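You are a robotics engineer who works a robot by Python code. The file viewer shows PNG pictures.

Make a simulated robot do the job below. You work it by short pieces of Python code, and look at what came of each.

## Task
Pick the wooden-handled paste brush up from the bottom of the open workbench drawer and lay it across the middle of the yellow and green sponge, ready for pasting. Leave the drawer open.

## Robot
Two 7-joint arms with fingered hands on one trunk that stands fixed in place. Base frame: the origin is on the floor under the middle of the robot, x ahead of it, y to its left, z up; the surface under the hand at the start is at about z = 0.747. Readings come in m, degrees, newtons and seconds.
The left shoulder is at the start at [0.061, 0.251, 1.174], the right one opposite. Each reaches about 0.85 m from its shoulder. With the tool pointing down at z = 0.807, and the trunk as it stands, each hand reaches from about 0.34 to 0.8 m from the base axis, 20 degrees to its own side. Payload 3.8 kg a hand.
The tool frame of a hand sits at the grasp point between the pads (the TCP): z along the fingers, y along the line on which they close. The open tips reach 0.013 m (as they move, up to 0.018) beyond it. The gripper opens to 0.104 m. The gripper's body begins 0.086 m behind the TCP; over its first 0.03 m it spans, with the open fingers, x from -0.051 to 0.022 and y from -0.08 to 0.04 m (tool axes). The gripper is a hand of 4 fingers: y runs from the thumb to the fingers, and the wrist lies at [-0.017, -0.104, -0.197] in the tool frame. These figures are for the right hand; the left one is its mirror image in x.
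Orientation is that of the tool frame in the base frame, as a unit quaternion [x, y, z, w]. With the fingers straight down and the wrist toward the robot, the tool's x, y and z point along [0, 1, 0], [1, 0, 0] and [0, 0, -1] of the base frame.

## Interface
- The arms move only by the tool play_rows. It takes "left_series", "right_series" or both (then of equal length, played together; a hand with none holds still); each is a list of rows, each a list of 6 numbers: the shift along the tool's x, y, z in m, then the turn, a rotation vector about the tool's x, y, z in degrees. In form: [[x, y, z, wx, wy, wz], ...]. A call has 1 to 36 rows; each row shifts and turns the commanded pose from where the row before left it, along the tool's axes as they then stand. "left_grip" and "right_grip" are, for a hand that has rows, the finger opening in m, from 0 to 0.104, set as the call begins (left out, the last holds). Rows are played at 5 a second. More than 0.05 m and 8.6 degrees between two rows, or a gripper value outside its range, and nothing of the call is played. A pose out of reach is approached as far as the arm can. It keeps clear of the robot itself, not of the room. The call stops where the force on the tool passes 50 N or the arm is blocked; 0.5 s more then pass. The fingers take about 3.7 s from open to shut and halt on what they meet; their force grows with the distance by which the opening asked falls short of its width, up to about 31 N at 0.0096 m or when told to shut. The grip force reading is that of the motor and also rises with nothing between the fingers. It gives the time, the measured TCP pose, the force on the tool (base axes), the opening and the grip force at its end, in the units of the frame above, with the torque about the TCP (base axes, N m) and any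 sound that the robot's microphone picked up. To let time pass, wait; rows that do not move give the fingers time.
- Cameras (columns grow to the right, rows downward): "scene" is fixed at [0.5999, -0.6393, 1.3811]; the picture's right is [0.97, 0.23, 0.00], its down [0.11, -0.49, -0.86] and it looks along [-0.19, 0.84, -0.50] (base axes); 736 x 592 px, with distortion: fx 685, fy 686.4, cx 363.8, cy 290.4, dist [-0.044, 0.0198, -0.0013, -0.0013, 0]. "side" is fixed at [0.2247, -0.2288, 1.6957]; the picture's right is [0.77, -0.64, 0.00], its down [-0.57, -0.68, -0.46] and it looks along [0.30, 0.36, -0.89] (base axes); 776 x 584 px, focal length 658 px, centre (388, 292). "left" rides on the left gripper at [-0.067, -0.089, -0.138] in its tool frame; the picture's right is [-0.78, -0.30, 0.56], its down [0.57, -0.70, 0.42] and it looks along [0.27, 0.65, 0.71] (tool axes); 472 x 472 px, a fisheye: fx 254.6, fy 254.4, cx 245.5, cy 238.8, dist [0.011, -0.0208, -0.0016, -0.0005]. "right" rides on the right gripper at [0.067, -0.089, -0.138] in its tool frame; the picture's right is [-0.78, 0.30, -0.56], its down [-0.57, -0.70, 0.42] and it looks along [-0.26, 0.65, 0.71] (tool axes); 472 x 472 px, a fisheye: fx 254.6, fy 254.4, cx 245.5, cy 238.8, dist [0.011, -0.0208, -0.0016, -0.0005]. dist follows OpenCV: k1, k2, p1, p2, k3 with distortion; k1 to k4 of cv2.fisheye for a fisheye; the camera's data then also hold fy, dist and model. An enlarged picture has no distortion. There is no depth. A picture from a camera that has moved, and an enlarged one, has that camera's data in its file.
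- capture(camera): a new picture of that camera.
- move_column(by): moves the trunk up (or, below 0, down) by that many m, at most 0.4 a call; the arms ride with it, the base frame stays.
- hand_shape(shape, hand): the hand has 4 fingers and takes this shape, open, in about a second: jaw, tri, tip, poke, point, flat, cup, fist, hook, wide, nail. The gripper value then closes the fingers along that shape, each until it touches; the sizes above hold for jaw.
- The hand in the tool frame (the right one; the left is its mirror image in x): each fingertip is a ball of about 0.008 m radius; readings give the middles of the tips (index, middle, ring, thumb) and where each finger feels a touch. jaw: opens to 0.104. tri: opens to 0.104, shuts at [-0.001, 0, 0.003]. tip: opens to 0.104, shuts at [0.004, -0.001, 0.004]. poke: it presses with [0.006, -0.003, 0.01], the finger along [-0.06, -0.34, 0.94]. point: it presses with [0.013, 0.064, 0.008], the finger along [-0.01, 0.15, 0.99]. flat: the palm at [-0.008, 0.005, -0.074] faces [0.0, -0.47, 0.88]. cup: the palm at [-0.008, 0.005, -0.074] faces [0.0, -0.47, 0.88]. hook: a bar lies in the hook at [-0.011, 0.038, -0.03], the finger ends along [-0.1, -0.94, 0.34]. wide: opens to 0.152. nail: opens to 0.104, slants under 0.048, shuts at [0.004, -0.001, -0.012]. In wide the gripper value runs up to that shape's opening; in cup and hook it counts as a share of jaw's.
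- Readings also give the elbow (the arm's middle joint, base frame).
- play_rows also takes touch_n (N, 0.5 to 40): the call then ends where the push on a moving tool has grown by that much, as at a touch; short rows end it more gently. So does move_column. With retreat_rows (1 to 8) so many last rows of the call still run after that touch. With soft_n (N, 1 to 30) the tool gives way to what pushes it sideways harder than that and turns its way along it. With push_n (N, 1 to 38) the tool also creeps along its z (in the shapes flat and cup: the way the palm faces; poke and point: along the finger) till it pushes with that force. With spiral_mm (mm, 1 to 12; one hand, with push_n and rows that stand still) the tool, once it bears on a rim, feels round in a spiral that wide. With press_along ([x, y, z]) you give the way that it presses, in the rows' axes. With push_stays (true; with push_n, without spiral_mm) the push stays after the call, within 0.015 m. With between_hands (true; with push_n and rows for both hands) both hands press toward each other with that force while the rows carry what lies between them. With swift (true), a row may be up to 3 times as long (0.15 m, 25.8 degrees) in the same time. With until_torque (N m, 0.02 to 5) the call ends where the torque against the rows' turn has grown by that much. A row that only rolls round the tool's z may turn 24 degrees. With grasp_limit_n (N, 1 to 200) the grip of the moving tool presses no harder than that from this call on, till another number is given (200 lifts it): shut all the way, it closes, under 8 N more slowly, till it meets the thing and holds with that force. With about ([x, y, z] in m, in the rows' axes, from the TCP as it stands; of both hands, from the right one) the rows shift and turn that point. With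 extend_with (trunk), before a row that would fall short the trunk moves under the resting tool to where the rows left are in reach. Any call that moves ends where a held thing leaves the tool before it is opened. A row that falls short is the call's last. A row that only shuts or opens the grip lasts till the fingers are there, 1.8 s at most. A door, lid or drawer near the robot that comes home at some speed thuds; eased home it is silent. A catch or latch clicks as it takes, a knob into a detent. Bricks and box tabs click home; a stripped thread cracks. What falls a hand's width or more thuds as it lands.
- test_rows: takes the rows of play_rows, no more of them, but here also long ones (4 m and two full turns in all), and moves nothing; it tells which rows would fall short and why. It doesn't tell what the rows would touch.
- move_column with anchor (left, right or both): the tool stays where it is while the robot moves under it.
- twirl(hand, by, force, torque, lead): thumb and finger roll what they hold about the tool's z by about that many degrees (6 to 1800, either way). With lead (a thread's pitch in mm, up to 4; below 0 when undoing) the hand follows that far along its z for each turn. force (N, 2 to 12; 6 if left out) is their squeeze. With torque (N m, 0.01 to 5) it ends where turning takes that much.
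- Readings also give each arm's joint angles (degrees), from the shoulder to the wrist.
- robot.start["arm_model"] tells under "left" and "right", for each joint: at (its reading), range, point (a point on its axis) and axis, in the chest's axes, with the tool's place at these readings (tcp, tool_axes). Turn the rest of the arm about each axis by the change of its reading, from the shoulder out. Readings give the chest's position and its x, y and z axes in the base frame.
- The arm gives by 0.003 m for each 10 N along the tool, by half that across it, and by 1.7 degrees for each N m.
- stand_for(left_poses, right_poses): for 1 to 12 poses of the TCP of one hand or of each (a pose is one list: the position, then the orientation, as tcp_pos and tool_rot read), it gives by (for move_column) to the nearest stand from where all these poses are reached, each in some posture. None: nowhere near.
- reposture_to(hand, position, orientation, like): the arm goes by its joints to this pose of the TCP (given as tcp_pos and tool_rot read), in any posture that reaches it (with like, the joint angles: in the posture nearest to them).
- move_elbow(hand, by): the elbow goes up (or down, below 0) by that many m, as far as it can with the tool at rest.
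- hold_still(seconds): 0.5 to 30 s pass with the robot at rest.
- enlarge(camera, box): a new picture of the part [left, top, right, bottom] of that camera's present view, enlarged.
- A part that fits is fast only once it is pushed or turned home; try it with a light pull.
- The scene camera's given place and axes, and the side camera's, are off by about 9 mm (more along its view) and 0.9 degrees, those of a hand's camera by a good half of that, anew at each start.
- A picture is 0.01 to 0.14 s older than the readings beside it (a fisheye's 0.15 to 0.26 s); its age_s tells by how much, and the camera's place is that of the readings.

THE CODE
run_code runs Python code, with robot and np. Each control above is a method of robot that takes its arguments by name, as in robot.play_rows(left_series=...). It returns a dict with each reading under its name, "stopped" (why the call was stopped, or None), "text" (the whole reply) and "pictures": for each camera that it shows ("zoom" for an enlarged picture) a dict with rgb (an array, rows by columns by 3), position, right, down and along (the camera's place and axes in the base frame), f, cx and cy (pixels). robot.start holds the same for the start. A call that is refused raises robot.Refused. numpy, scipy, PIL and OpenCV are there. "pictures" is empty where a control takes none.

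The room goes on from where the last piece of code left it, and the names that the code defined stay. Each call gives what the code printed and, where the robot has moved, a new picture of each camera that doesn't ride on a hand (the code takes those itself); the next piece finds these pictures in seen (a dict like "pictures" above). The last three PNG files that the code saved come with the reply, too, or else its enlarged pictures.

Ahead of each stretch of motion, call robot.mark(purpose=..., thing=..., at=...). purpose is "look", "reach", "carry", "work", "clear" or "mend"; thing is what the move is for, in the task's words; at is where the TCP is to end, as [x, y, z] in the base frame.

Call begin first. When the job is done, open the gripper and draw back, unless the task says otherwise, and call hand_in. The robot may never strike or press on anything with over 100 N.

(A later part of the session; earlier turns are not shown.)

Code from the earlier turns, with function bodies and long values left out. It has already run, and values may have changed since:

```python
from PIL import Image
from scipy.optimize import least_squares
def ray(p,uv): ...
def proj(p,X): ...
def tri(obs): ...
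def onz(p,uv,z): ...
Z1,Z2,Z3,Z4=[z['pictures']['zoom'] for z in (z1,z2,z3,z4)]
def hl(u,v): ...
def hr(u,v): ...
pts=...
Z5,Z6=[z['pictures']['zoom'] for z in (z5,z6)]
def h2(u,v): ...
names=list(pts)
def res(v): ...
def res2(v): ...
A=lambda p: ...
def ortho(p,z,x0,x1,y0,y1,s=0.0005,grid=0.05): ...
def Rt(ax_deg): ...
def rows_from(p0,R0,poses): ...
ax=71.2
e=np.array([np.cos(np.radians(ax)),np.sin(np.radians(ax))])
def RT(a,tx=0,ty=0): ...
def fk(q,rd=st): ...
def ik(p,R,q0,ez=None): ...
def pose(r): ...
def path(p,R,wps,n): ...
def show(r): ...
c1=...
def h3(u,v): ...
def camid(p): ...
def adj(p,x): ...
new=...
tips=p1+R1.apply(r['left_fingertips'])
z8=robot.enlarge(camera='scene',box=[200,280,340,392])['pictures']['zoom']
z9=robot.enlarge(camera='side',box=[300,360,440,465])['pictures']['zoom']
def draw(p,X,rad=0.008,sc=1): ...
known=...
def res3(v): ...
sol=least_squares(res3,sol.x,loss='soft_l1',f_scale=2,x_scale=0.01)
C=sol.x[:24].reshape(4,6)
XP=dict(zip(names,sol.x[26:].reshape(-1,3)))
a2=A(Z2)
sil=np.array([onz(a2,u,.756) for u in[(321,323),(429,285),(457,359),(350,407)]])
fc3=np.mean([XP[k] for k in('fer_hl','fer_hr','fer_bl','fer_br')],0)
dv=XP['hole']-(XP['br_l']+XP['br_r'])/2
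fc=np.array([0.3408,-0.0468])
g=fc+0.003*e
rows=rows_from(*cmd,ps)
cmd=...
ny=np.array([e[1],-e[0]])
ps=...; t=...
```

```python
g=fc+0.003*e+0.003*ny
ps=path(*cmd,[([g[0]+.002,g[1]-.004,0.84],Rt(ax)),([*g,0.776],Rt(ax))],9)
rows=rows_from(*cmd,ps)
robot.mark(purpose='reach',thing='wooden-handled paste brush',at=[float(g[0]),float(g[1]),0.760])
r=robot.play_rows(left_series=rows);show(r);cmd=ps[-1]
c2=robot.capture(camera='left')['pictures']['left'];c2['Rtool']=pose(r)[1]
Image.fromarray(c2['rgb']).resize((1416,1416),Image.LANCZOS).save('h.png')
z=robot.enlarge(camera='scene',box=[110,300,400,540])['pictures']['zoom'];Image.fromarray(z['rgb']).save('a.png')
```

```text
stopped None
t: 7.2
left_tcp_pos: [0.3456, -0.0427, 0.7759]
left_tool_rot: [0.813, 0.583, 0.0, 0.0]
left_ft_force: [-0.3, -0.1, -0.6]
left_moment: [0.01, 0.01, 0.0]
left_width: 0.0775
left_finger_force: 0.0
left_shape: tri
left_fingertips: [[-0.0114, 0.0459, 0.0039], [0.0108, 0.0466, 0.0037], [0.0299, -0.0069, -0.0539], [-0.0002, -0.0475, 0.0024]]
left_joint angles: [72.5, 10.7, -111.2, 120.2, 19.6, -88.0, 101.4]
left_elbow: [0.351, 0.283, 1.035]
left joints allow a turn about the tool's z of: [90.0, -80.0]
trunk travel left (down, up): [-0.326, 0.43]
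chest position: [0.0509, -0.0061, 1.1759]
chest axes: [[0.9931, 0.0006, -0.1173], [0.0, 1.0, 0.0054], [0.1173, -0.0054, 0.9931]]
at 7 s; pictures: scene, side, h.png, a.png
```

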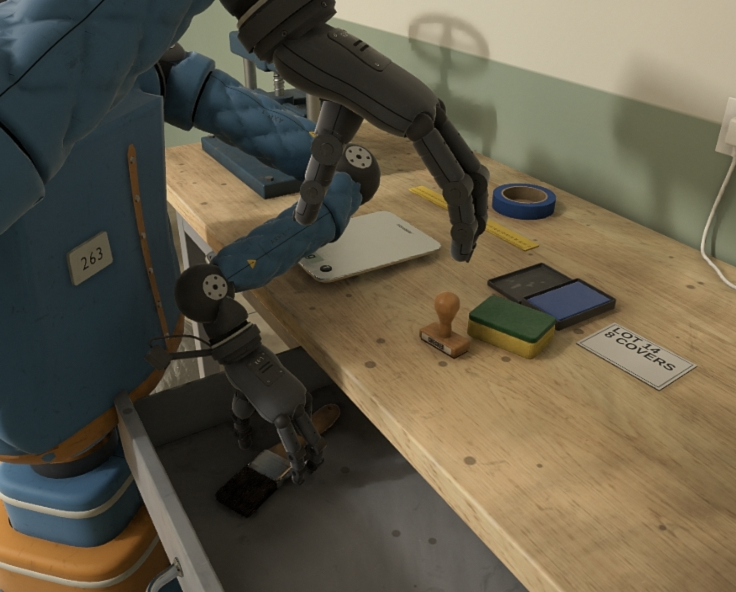

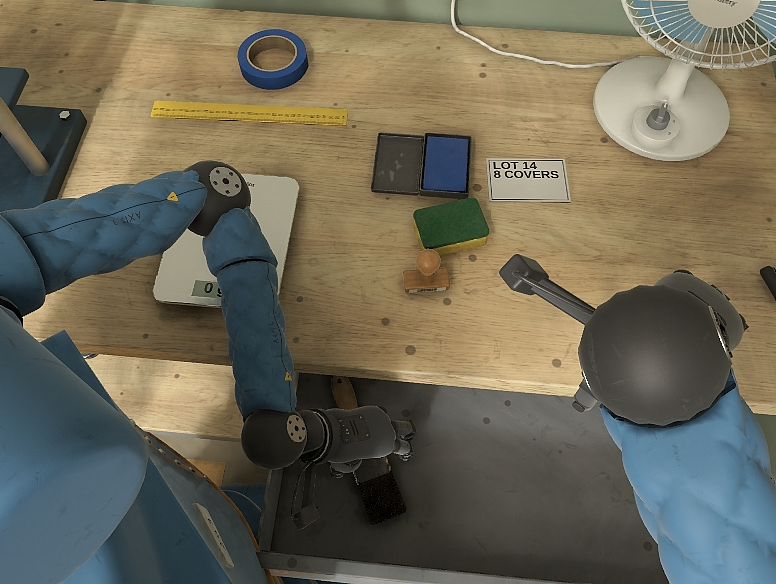

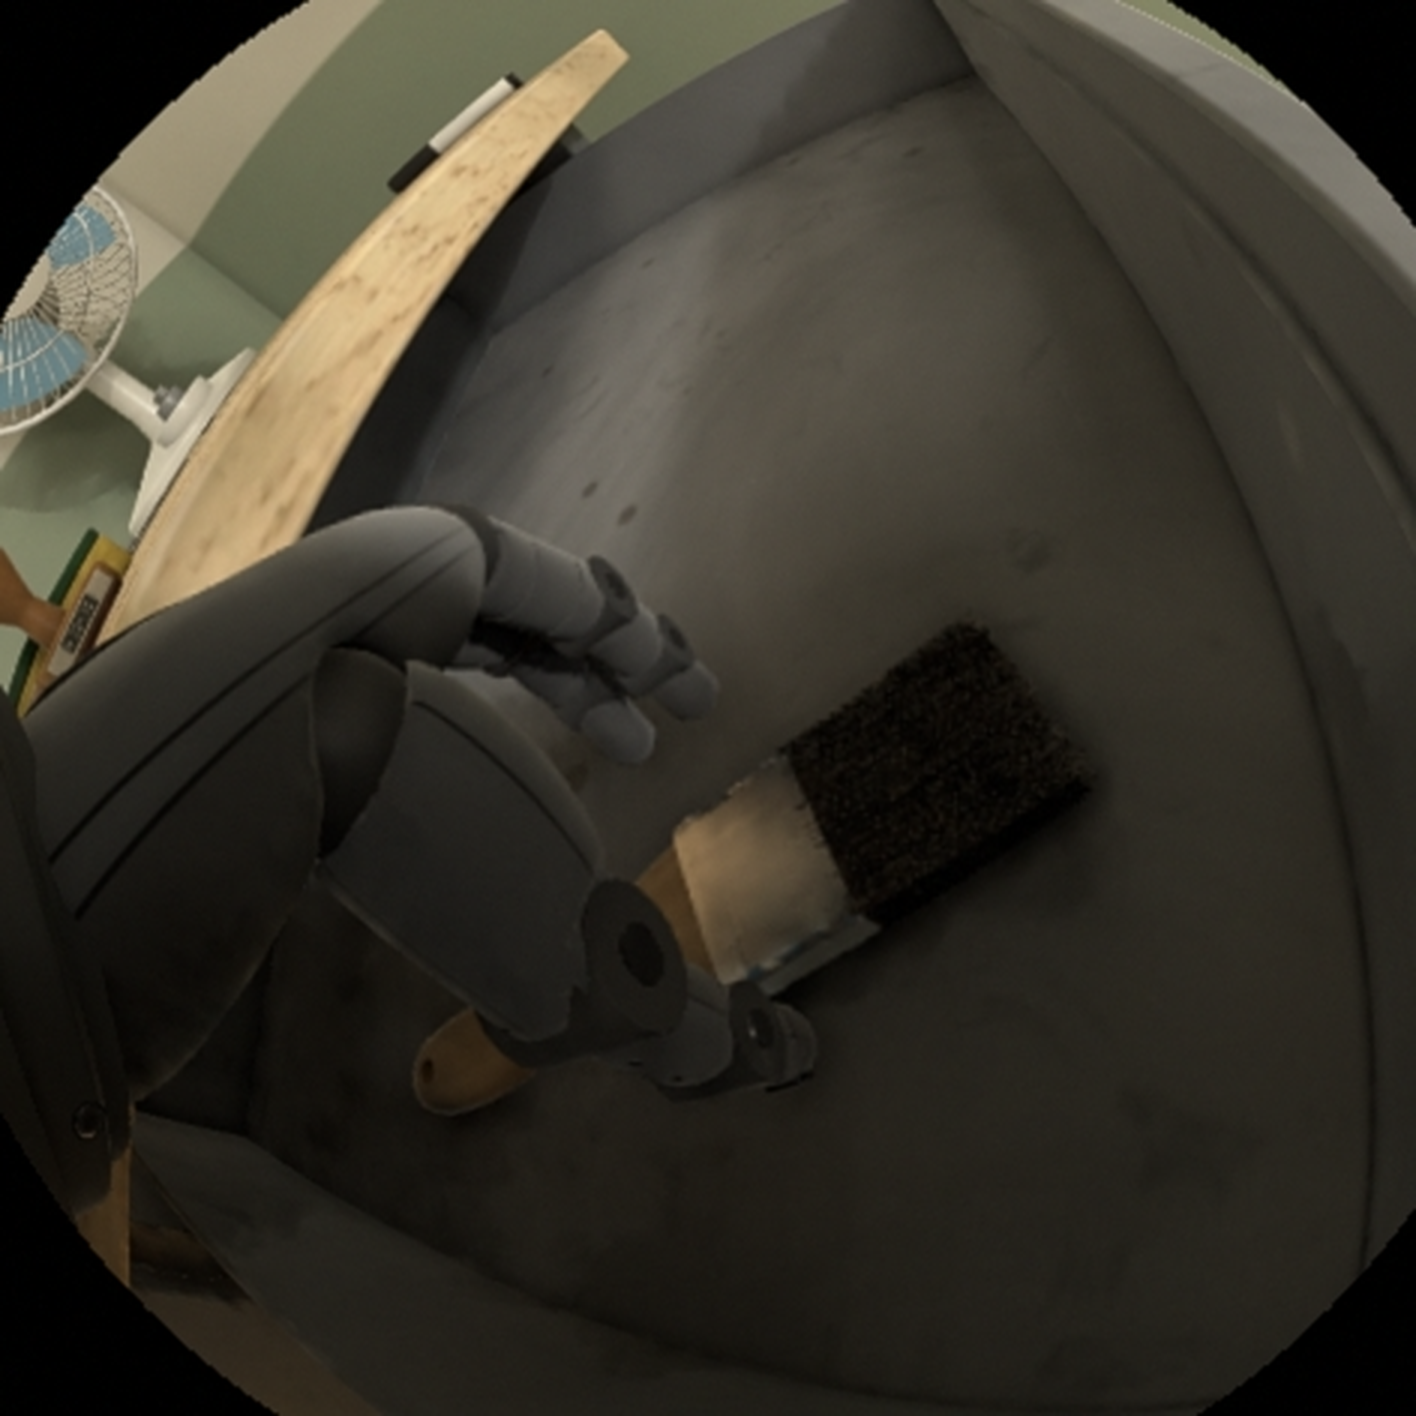

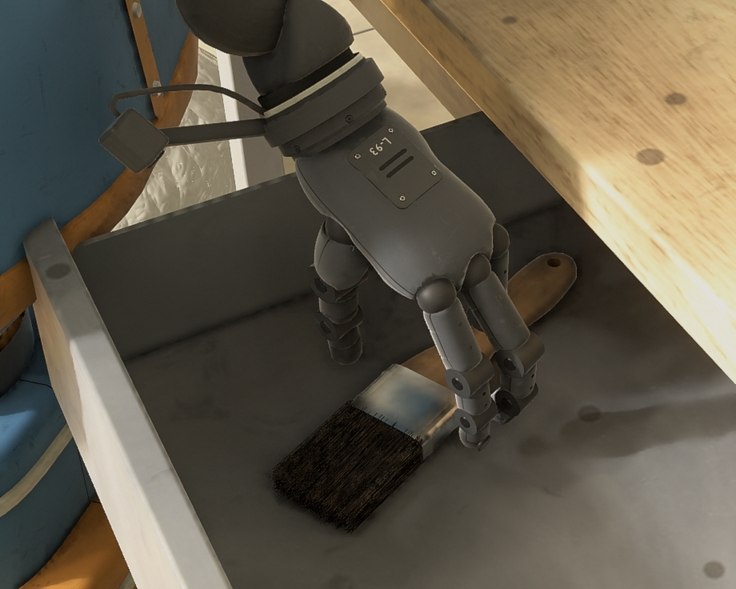

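```python
p2,R2=pose(r)
n2={'hole':(428,1069),'dspot2':(627,516),'dspot4':(589,490),'fer_hr':(675,836),'fer_br':(788,757),'fer_hl':(722,982),'fer_bl':(858,912)}
for k,u in n2.items():
    X,er=tri([(A(p),uv) for p,uv in pts[k]]+[(A(c2),h3(*u))])
    Y=onz(A(c2),h3(*u),XP[k][2])
    print(k,proj(A(c2),XP[k])[0]*3+1,u,X,'tool',R2.inv().apply(Y-p2),R2.inv().apply(XP[k]-p2))
```

```text
hole [ 418.972  1072.2488] (428, 1069) [0.3839 0.079  0.7608] tool [ 0.1223 -0.0037  0.0138] [ 0.1274 -0.0031  0.0138]
dspot2 [623.4691 512.0282] (627, 516) [ 0.5143 -0.1025  0.7465] tool [-0.0036  0.1746  0.0283] [-0.0028  0.179   0.0283]
dspot4 [585.6393 486.6267] (589, 490) [ 0.557  -0.1034  0.7468] tool [0.0091 0.2147 0.0282] [0.0102 0.2196 0.0282]
fer_hr [667.8547 831.3061] (675, 836) [ 0.3677 -0.0376  0.7609] tool [0.0101 0.0171 0.0134] [0.0117 0.0197 0.0134]
fer_br [781.3091 759.0171] (788, 757) [ 0.3564 -0.0714  0.76  ] tool [-0.0251  0.0187  0.0157] [-0.0233  0.0194  0.0157]
fer_hl [717.313  991.8921] (722, 982) [ 0.3258 -0.0228  0.7614] tool [ 0.0114 -0.0238  0.0149] [ 0.0134 -0.0254  0.0149]
fer_bl [850.0696 915.7587] (858, 912) [ 0.3131 -0.0568  0.7617] tool [-0.0251 -0.0265  0.0142] [-0.0231 -0.0263  0.0142]
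at 7 s; pictures: none, as the robot has not moved
```

```python
rows=[[-0.002,0,0.005,0,0,0],[-0.002,0,0.005,0,0,0],[0,0,0.003,0,0,0],[0,0,0.002,0,0,0],[0,0,0.002,0,0,0]]
t=robot.test_rows(left_series=rows);print(t['text'])
if 'every row is in reach' in t['text']:
    robot.mark(purpose='reach',thing='wooden-handled paste brush',at=[0.3443,-0.0465,0.759])
    r=robot.play_rows(left_series=rows,touch_n=3);show(r)
    c3=robot.capture(camera='left')['pictures']['left'];c3['Rtool']=pose(r)[1]
    Image.fromarray(c3['rgb']).resize((1416,1416),Image.LANCZOS).crop((350,450,1200,1200)).save('h.png')
```

```text
every row is in reach
left fingertips at the last pose, as now bent (base frame): [[0.383, -0.073, 0.755], [0.391, -0.052, 0.755], [0.345, -0.017, 0.813], [0.297, -0.032, 0.756]]
stopped None
t: 8.5
left_tcp_pos: [0.343, -0.047, 0.7592]
left_tool_rot: [0.813, 0.583, 0.0, 0.0]
left_ft_force: [-0.5, -0.2, 0.6]
left_moment: [0.0, 0.01, -0.02]
left_width: 0.0775
left_finger_force: 0.0
left_shape: tri
left_fingertips: [[-0.0114, 0.0459, 0.0039], [0.0108, 0.0466, 0.0037], [0.0299, -0.0069, -0.0539], [-0.0002, -0.0475, 0.0024]]
left_touch: [-, [0.0101, 0.048, 0.013], -, -]
left_joint angles: [70.7, 9.9, -112.3, 117.8, 17.6, -86.9, 101.5]
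left_elbow: [0.3489, 0.2771, 1.0275]
left joints allow a turn about the tool's z of: [90.0, -80.0]
trunk travel left (down, up): [-0.326, 0.43]
chest position: [0.0509, -0.0061, 1.1759]
chest axes: [[0.9931, 0.0006, -0.1172], [0.0, 1.0, 0.0054], [0.1172, -0.0054, 0.9931]]
at 8 s; pictures: scene, side, h.png
```

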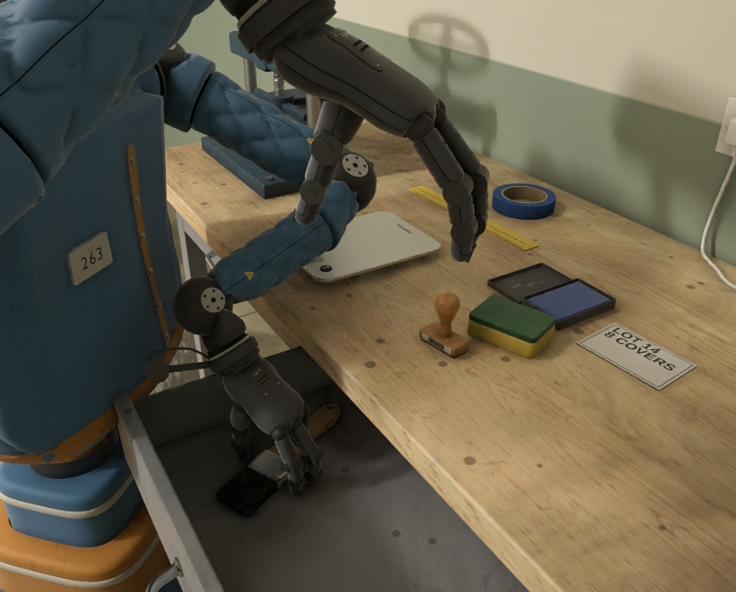

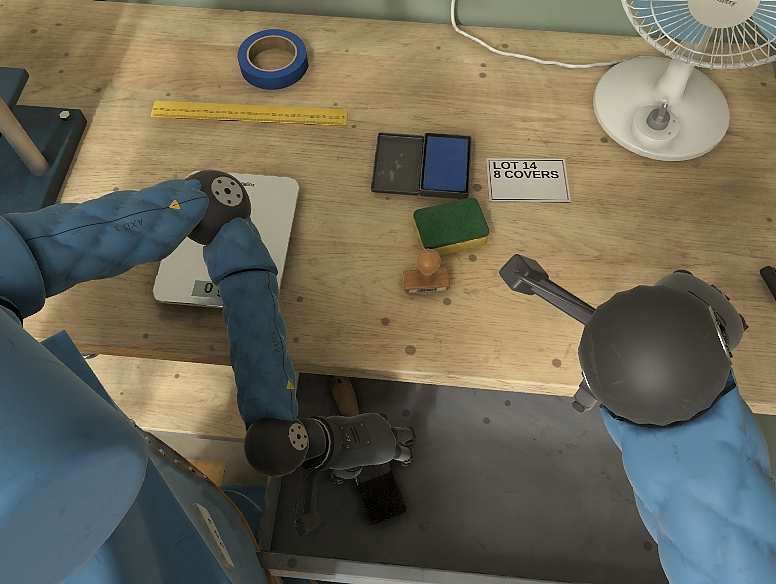

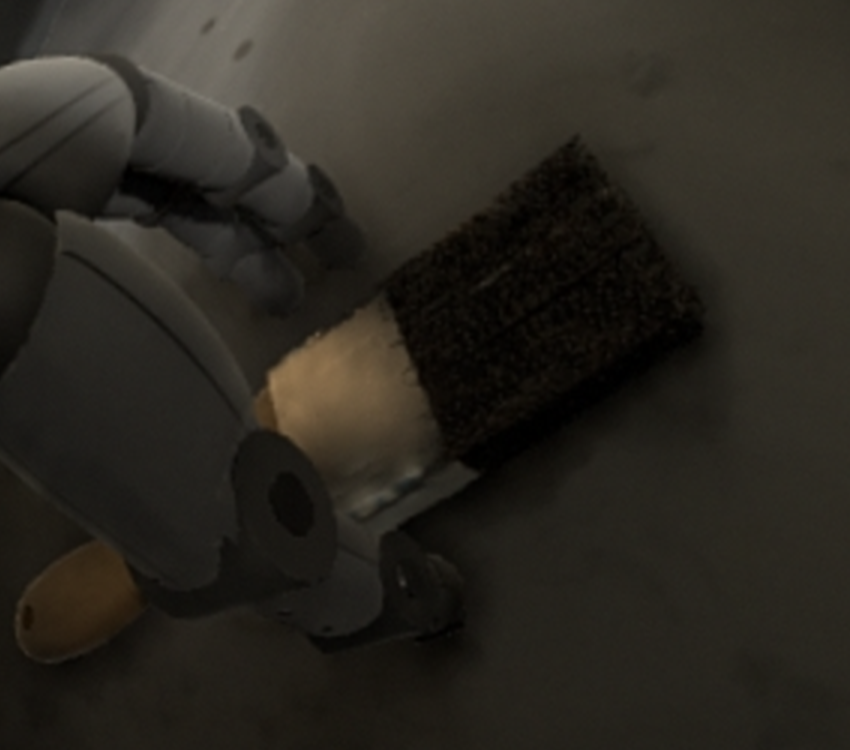

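```python
robot.mark(purpose='reach',thing='wooden-handled paste brush',at=[0.343,-0.047,0.7595])
r=robot.play_rows(left_series=[[0,0,0,0,0,0]],left_grip=0.0,grasp_limit_n=14);show(r)
c3=robot.capture(camera='left')['pictures']['left'];c3['Rtool']=pose(r)[1]
def gam(a,g=.6): return (255*(a/255.)**g).astype(np.uint8)
Image.fromarray(gam(c3['rgb'])).resize((1416,1416),Image.LANCZOS).crop((300,450,1200,1200)).save('h.png')
z=robot.enlarge(camera='scene',box=[190,380,370,530])['pictures']['zoom'];Image.fromarray(z['rgb']).save('a.png')
```

```text
stopped None
t: 10.6
left_tcp_pos: [0.3432, -0.0473, 0.7593]
left_tool_rot: [0.813, 0.583, 0.0, 0.001]
left_ft_force: [0.4, -0.5, 2.2]
left_mean force: [0.35, -0.08, 0.92]
left_moment: [-0.04, -0.03, 0.03]
left_width: 0.0445
left_finger_force: 14.2
left_shape: tri
left_fingertips: [[-0.0101, 0.0308, 0.0043], [0.01, 0.0311, 0.0047], [0.0296, -0.0062, -0.0599], [0.0, -0.0325, 0.0036]]
left_touch: [[-0.011, 0.0271, 0.006], [0.0116, 0.025, 0.0038], -, [0.0001, -0.0264, 0.0034]]
left_joint angles: [70.6, 9.9, -112.2, 117.8, 17.5, -86.9, 101.6]
left_elbow: [0.3489, 0.2771, 1.0275]
left joints allow a turn about the tool's z of: [90.0, -80.0]
trunk travel left (down, up): [-0.326, 0.43]
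chest position: [0.0508, -0.0061, 1.1759]
chest axes: [[0.9931, 0.0006, -0.1172], [0.0, 1.0, 0.0055], [0.1172, -0.0054, 0.9931]]
at 11 s; pictures: scene, side, h.png, a.png
```

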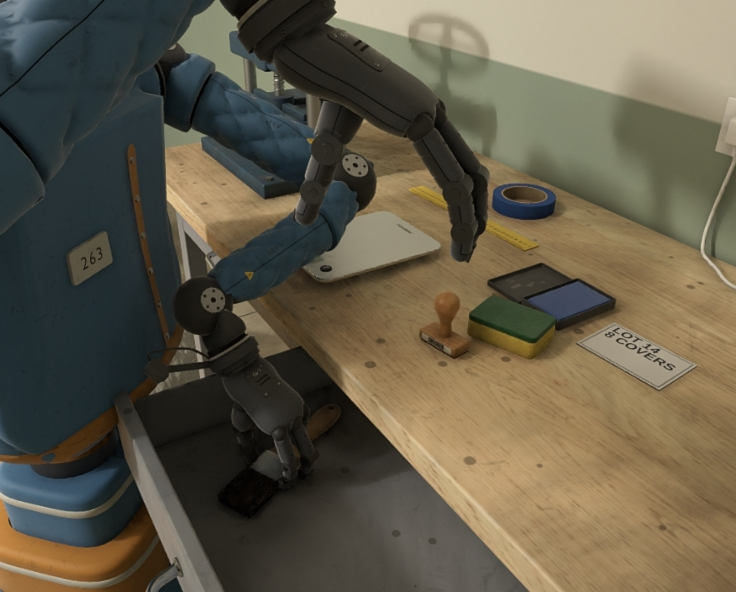

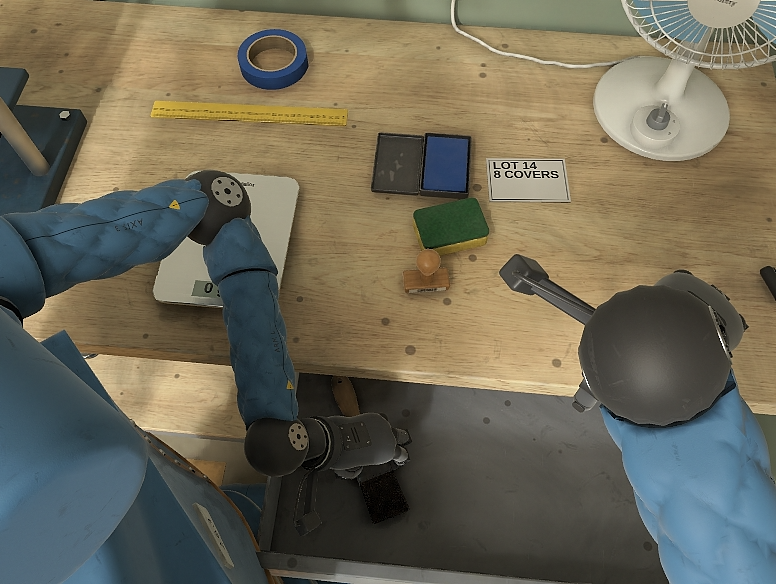

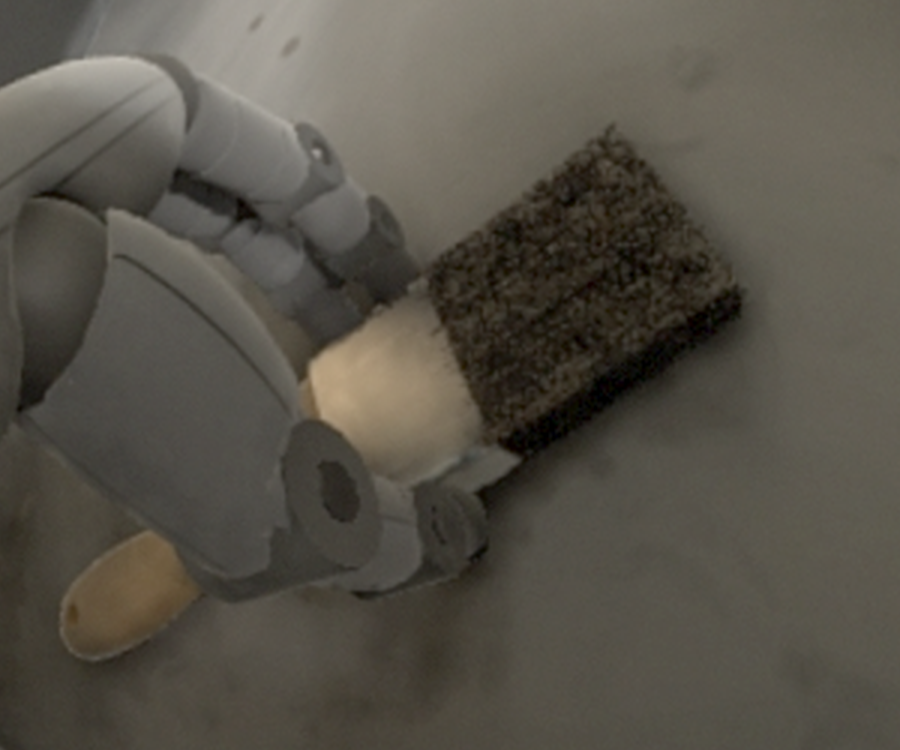

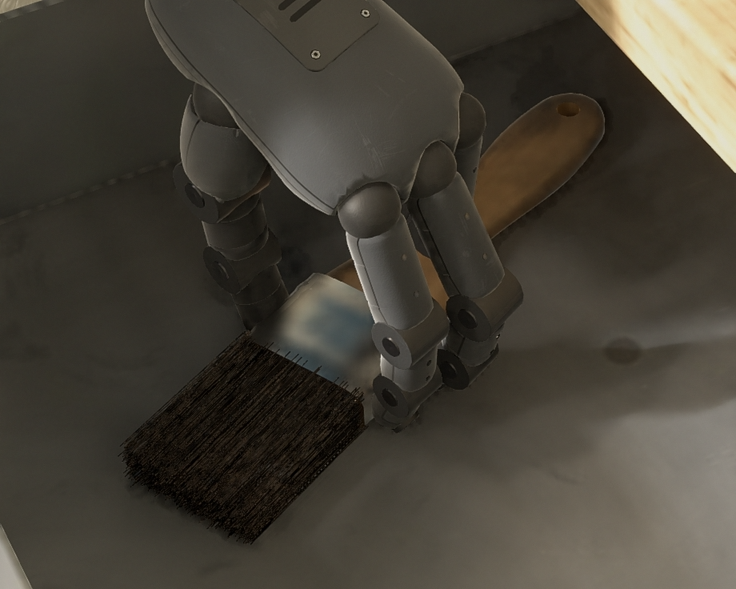

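```python
U=lambda p:(p[...,0]+p[...,1])/2**.5
print('inner front wall u',[U(onz(A(c1),h3(*u),.747)) for u in[(1272,1255),(1250,830)]],[U(onz(A(c2),h3(*u),.747)) for u in[(1370,1100),(1240,500)]])
print('bench edge u',[U(onz(A(Z6),h2(*u),.86)) for u in [(395,197),(1550,299)]],[U(onz(A(c1),h3(*u),.86)) for u in[(640,820),(598,1210)]])
pg,Rg=pose(r)
ps=path(pg,Rg,[([0.347,-0.051,0.778],Rt(ax+1)),([0.361,-0.109,0.812],Rt(96)),([0.363,-0.113,0.85],Rt(97)),([0.364,-0.113,0.925],Rt(97)),([0.385,-0.098,0.985],Rt(93))],20)
rows=rows_from(pg,Rg,ps)
B=np.array([[.146,0,0],[.14,.011,0],[.13,.015,0],[-.078,-.027,.012],[-.078,.027,.012]])
for p,R in ps:
    X=p+R.apply(B);print(p,'umax %.3f umin %.3f'%(U(X).max(),U(X).min()))
print(np.abs(np.array(rows)).max(0))
ps2=path(*ps[-1],[([0.5,-0.005,1.025],Rt(78)),([0.612,0.08,1.005],Rt(66)),([0.605,0.084,0.94],Rt(66))],16)
t=robot.test_rows(left_series=rows_from(pg,Rg,ps+ps2));print(t['text'])
```

```text
inner front wall u [np.float64(0.0765441345270158), np.float64(0.07846739263303966)] [np.float64(0.07846973334965436), np.float64(0.07873434680596277)]
bench edge u [np.float64(0.2998310402081816), np.float64(0.29946337292043046)] [np.float64(0.3002517981680358), np.float64(0.30017526054491656)]
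[ 0.3436 -0.0476  0.7613] umax 0.340 umin 0.127
[ 0.3447 -0.0484  0.7674] umax 0.340 umin 0.128
[ 0.3465 -0.0503  0.776 ] umax 0.340 umin 0.128
[ 0.3486 -0.0542  0.7826] umax 0.337 umin 0.127
[ 0.3511 -0.0623  0.7884] umax 0.329 umin 0.124
[ 0.3539 -0.0745  0.7932] umax 0.317 umin 0.119
[ 0.3568 -0.0892  0.7977] umax 0.299 umin 0.114
[ 0.3593 -0.1026  0.8038] umax 0.282 umin 0.110
[ 0.3613 -0.1096  0.8145] umax 0.274 umin 0.108
[ 0.3626 -0.1126  0.8385] umax 0.272 umin 0.107
[ 0.3632 -0.113   0.863 ] umax 0.272 umin 0.108
[ 0.3635 -0.113   0.8864] umax 0.272 umin 0.108
[ 0.3637 -0.113   0.9083] umax 0.272 umin 0.108
[ 0.3641 -0.1129  0.928 ] umax 0.273 umin 0.108
[ 0.3673 -0.1109  0.9449] umax 0.277 umin 0.112
[ 0.3723 -0.1072  0.9591] umax 0.285 umin 0.117
[ 0.3775 -0.1035  0.9704] umax 0.293 umin 0.123
[ 0.3816 -0.1005  0.9785] umax 0.299 umin 0.127
[ 0.3841 -0.0986  0.9834] umax 0.303 umin 0.130
[ 0.385 -0.098  0.985] umax 0.305 umin 0.131
[0.0141 0.0056 0.0246 0.0432 0.0313 6.3164]
every row is in reach
left fingertips at the last pose, as now bent (base frame): [[0.628, 0.062, 0.936], [0.637, 0.081, 0.936], [0.61, 0.114, 1.0], [0.575, 0.097, 0.937]]
at 11 s; pictures: scene, side
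```

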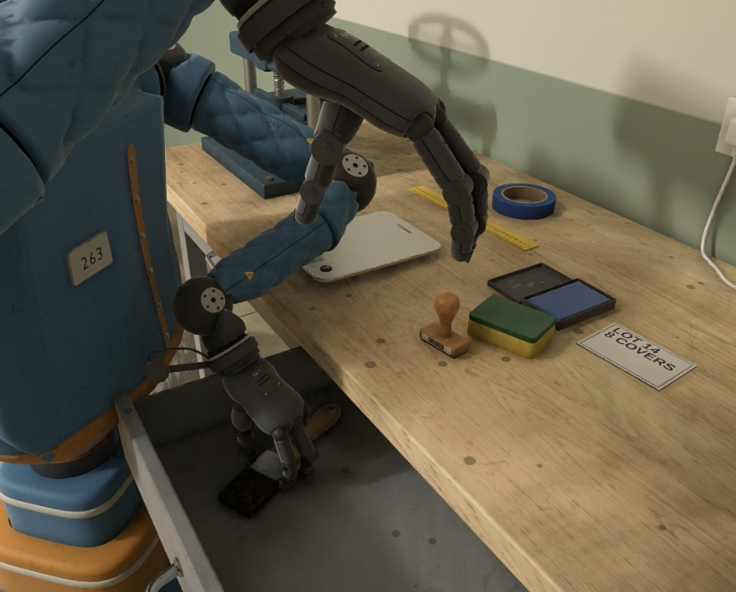

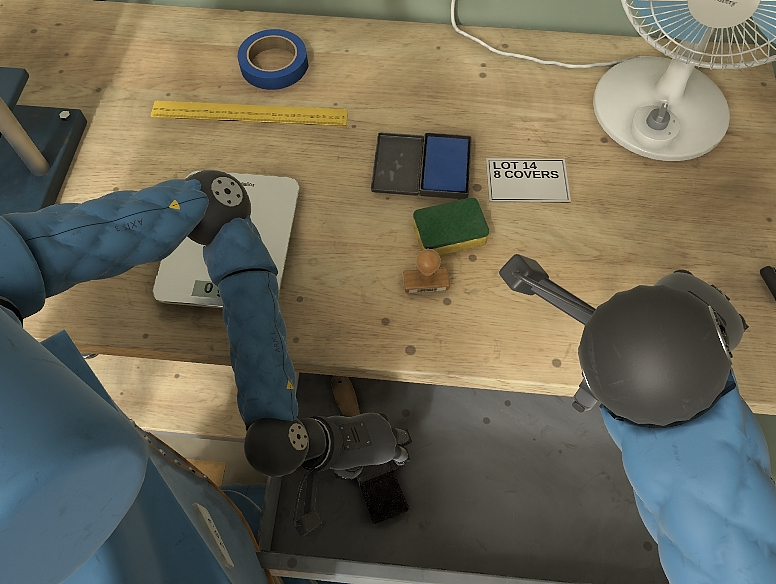

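```python
robot.mark(purpose='carry',thing='wooden-handled paste brush',at=[0.385,-0.098,0.985])
r=robot.play_rows(left_series=rows);show(r);cmd=ps[-1]
c4=robot.capture(camera='left')['pictures']['left'];c4['Rtool']=pose(r)[1]
Image.fromarray(gam(c4['rgb'],.8)).resize((1416,1416),Image.LANCZOS).save('h.png')
za=robot.enlarge(camera='scene',box=[230,260,430,420])['pictures']['zoom'];Image.fromarray(za['rgb']).save('a.png')
zb=robot.enlarge(camera='side',box=[395,185,505,268])['pictures']['zoom'];Image.fromarray(zb['rgb']).save('b.png')
```

```text
stopped stopped in row 13 (left hand): the held thing left the tool; the commanded pose is now the measured one
t: 13.4
left_tcp_pos: [0.3623, -0.1141, 0.8861]
left_tool_rot: [0.661, 0.75, 0.001, -0.001]
left_ft_force: [0.6, -0.2, -0.6]
left_moment: [0.01, -0.03, -0.01]
left_width: 0.0195
left_finger_force: 0.1
left_shape: tri
left_fingertips: [[-0.0079, 0.0184, 0.0042], [0.0111, 0.0187, 0.0039], [0.0296, -0.0065, -0.0552], [0.0004, -0.0157, 0.0027]]
left_joint angles: [73.1, -8.4, -91.4, 108.5, 33.8, -116.5, 111.7]
left_elbow: [0.3527, 0.1729, 1.0502]
left joints allow a turn about the tool's z of: [220.0, -50.0]
trunk travel left (down, up): [-0.326, 0.43]
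chest position: [0.0496, -0.0069, 1.1771]
chest axes: [[0.9932, 0.0007, -0.1167], [0.0, 1.0, 0.0059], [0.1167, -0.0059, 0.9932]]
stopped in row 13 (left hand): the held thing left the tool; the commanded pose is now the measured one
at 14 s; pictures: scene, side, h.png, a.png, b.png
```

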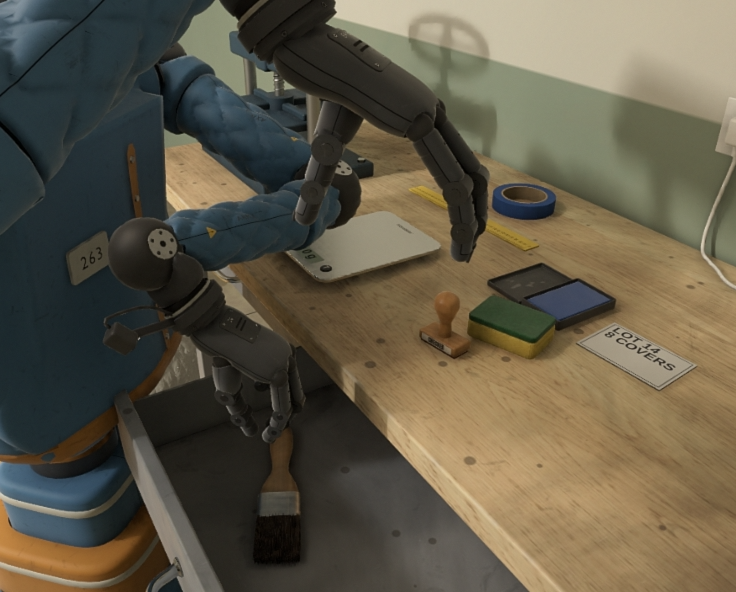

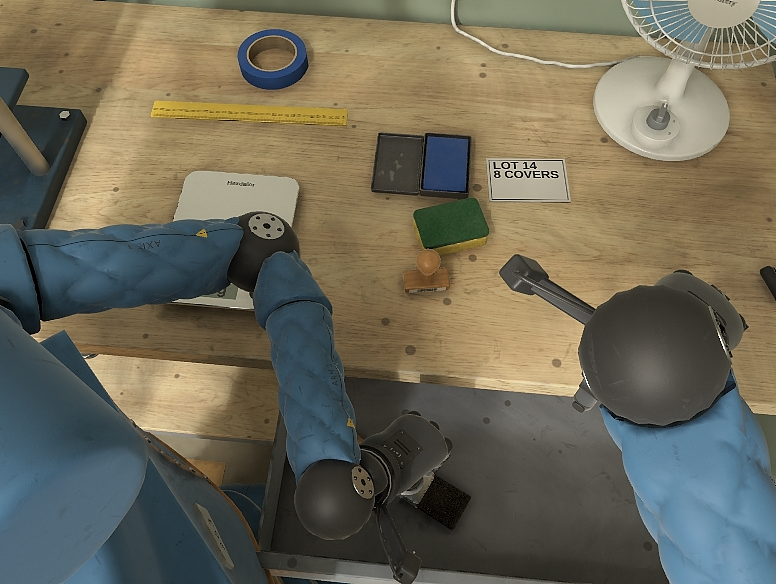

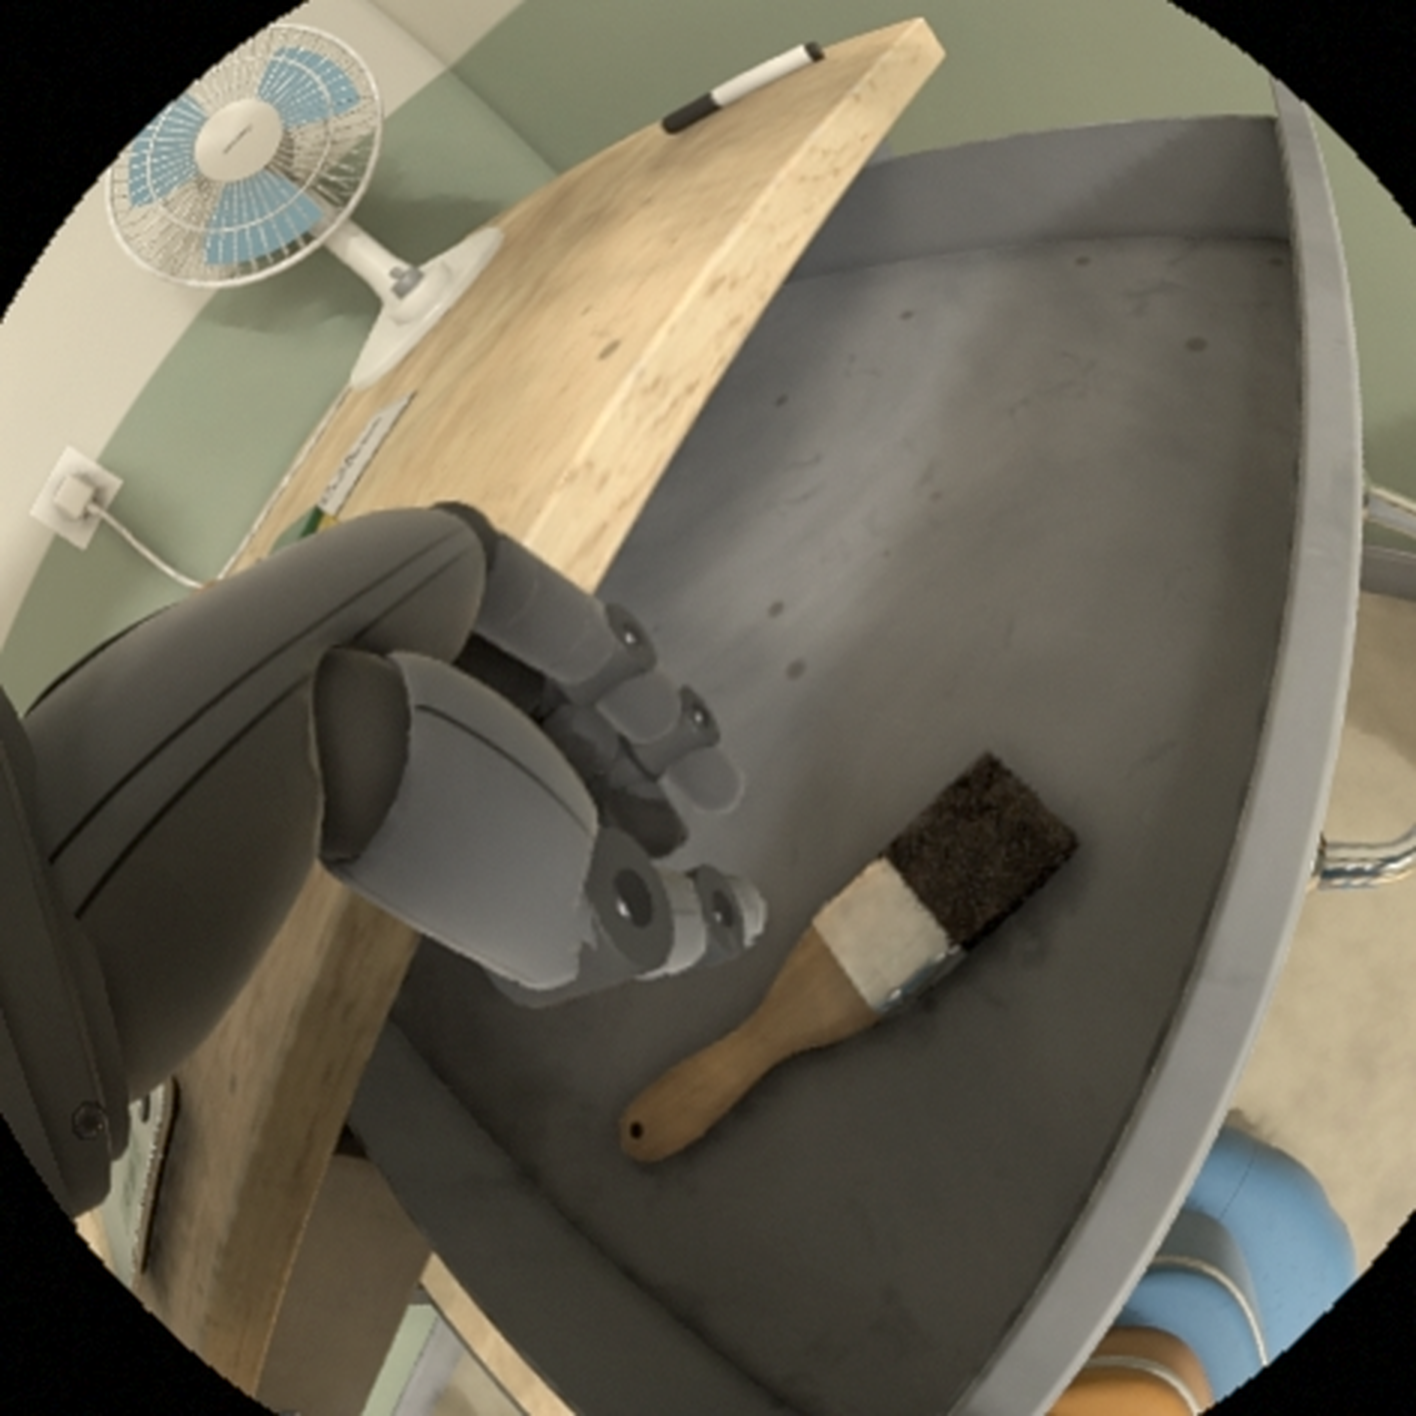

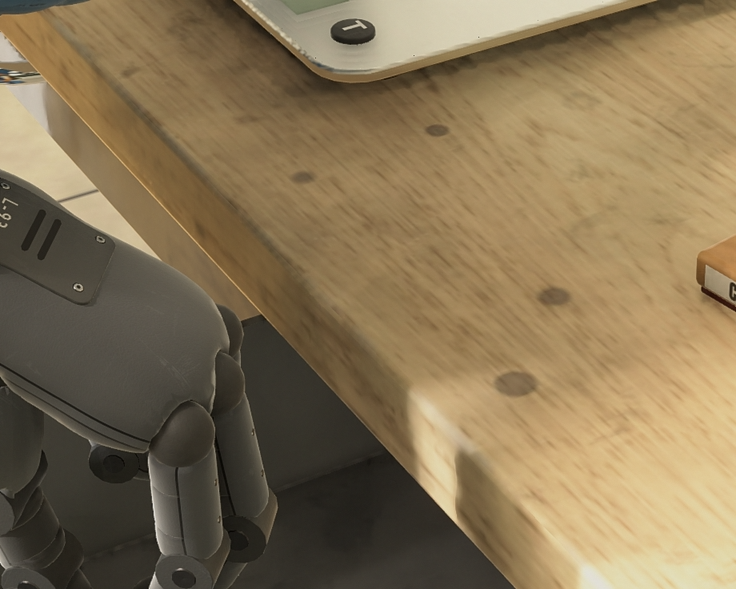

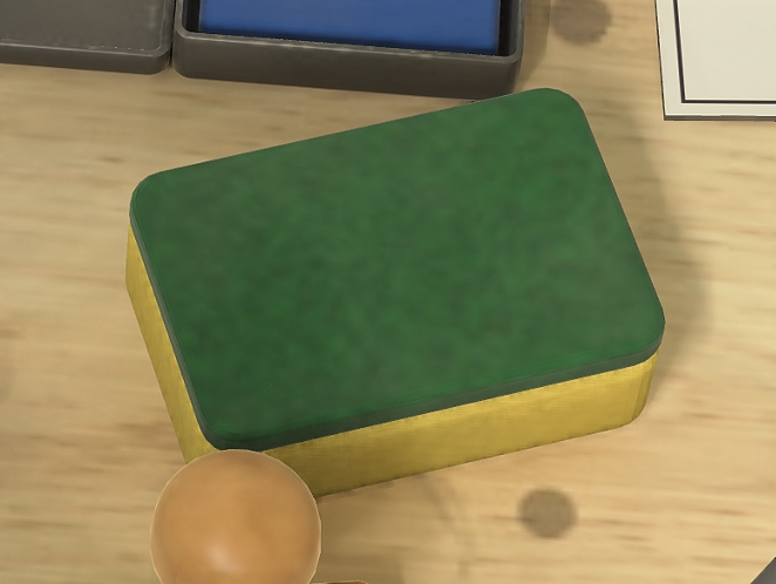

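```python
p4,R4=pose(r)
zh=robot.enlarge(camera='left',box=[195,240,370,400])['pictures']['zoom'];zh['Rtool']=R4
Image.fromarray(gam(zh['rgb'],.8)).resize((zh['rgb'].shape[1]*2,zh['rgb'].shape[0]*2),Image.LANCZOS).save('h.png')
za=robot.enlarge(camera='scene',box=[200,420,360,575])['pictures']['zoom'];Image.fromarray(gam(za['rgb'],.8)).resize((1472,1178),Image.LANCZOS).save('a.png')
rr=robot.enlarge(camera='right',box=[0,330,130,450]);zr=rr['pictures']['zoom'];Image.fromarray(gam(zr['rgb'],.8)).resize((944,944),Image.LANCZOS).save('b.png')
print(rr['text']);print({a:b for a,b in zh.items() if a!='rgb'})
```

```text
1.07 times; it has an f, cx and cy of its own
{'position': array([ 0.2827, -0.1916,  1.026 ]), 'right': array([-0.1981, -0.8051, -0.559 ]), 'down': array([-0.7676,  0.482 , -0.4223]), 'along': array([ 0.6095,  0.3455, -0.7135]), 'f': 545.6, 'cx': 127.2, 'cy': 11.2, 'age_s': 0.235, 'Rtool': Rotation.from_matrix(array([[-0.1257,  0.9921, -0.0002],
                            [ 0.9921,  0.1257,  0.0028],
                            [ 0.0028,  0.0002, -1.    ]]))}
at 14 s; pictures: h.png, a.png, b.png
```

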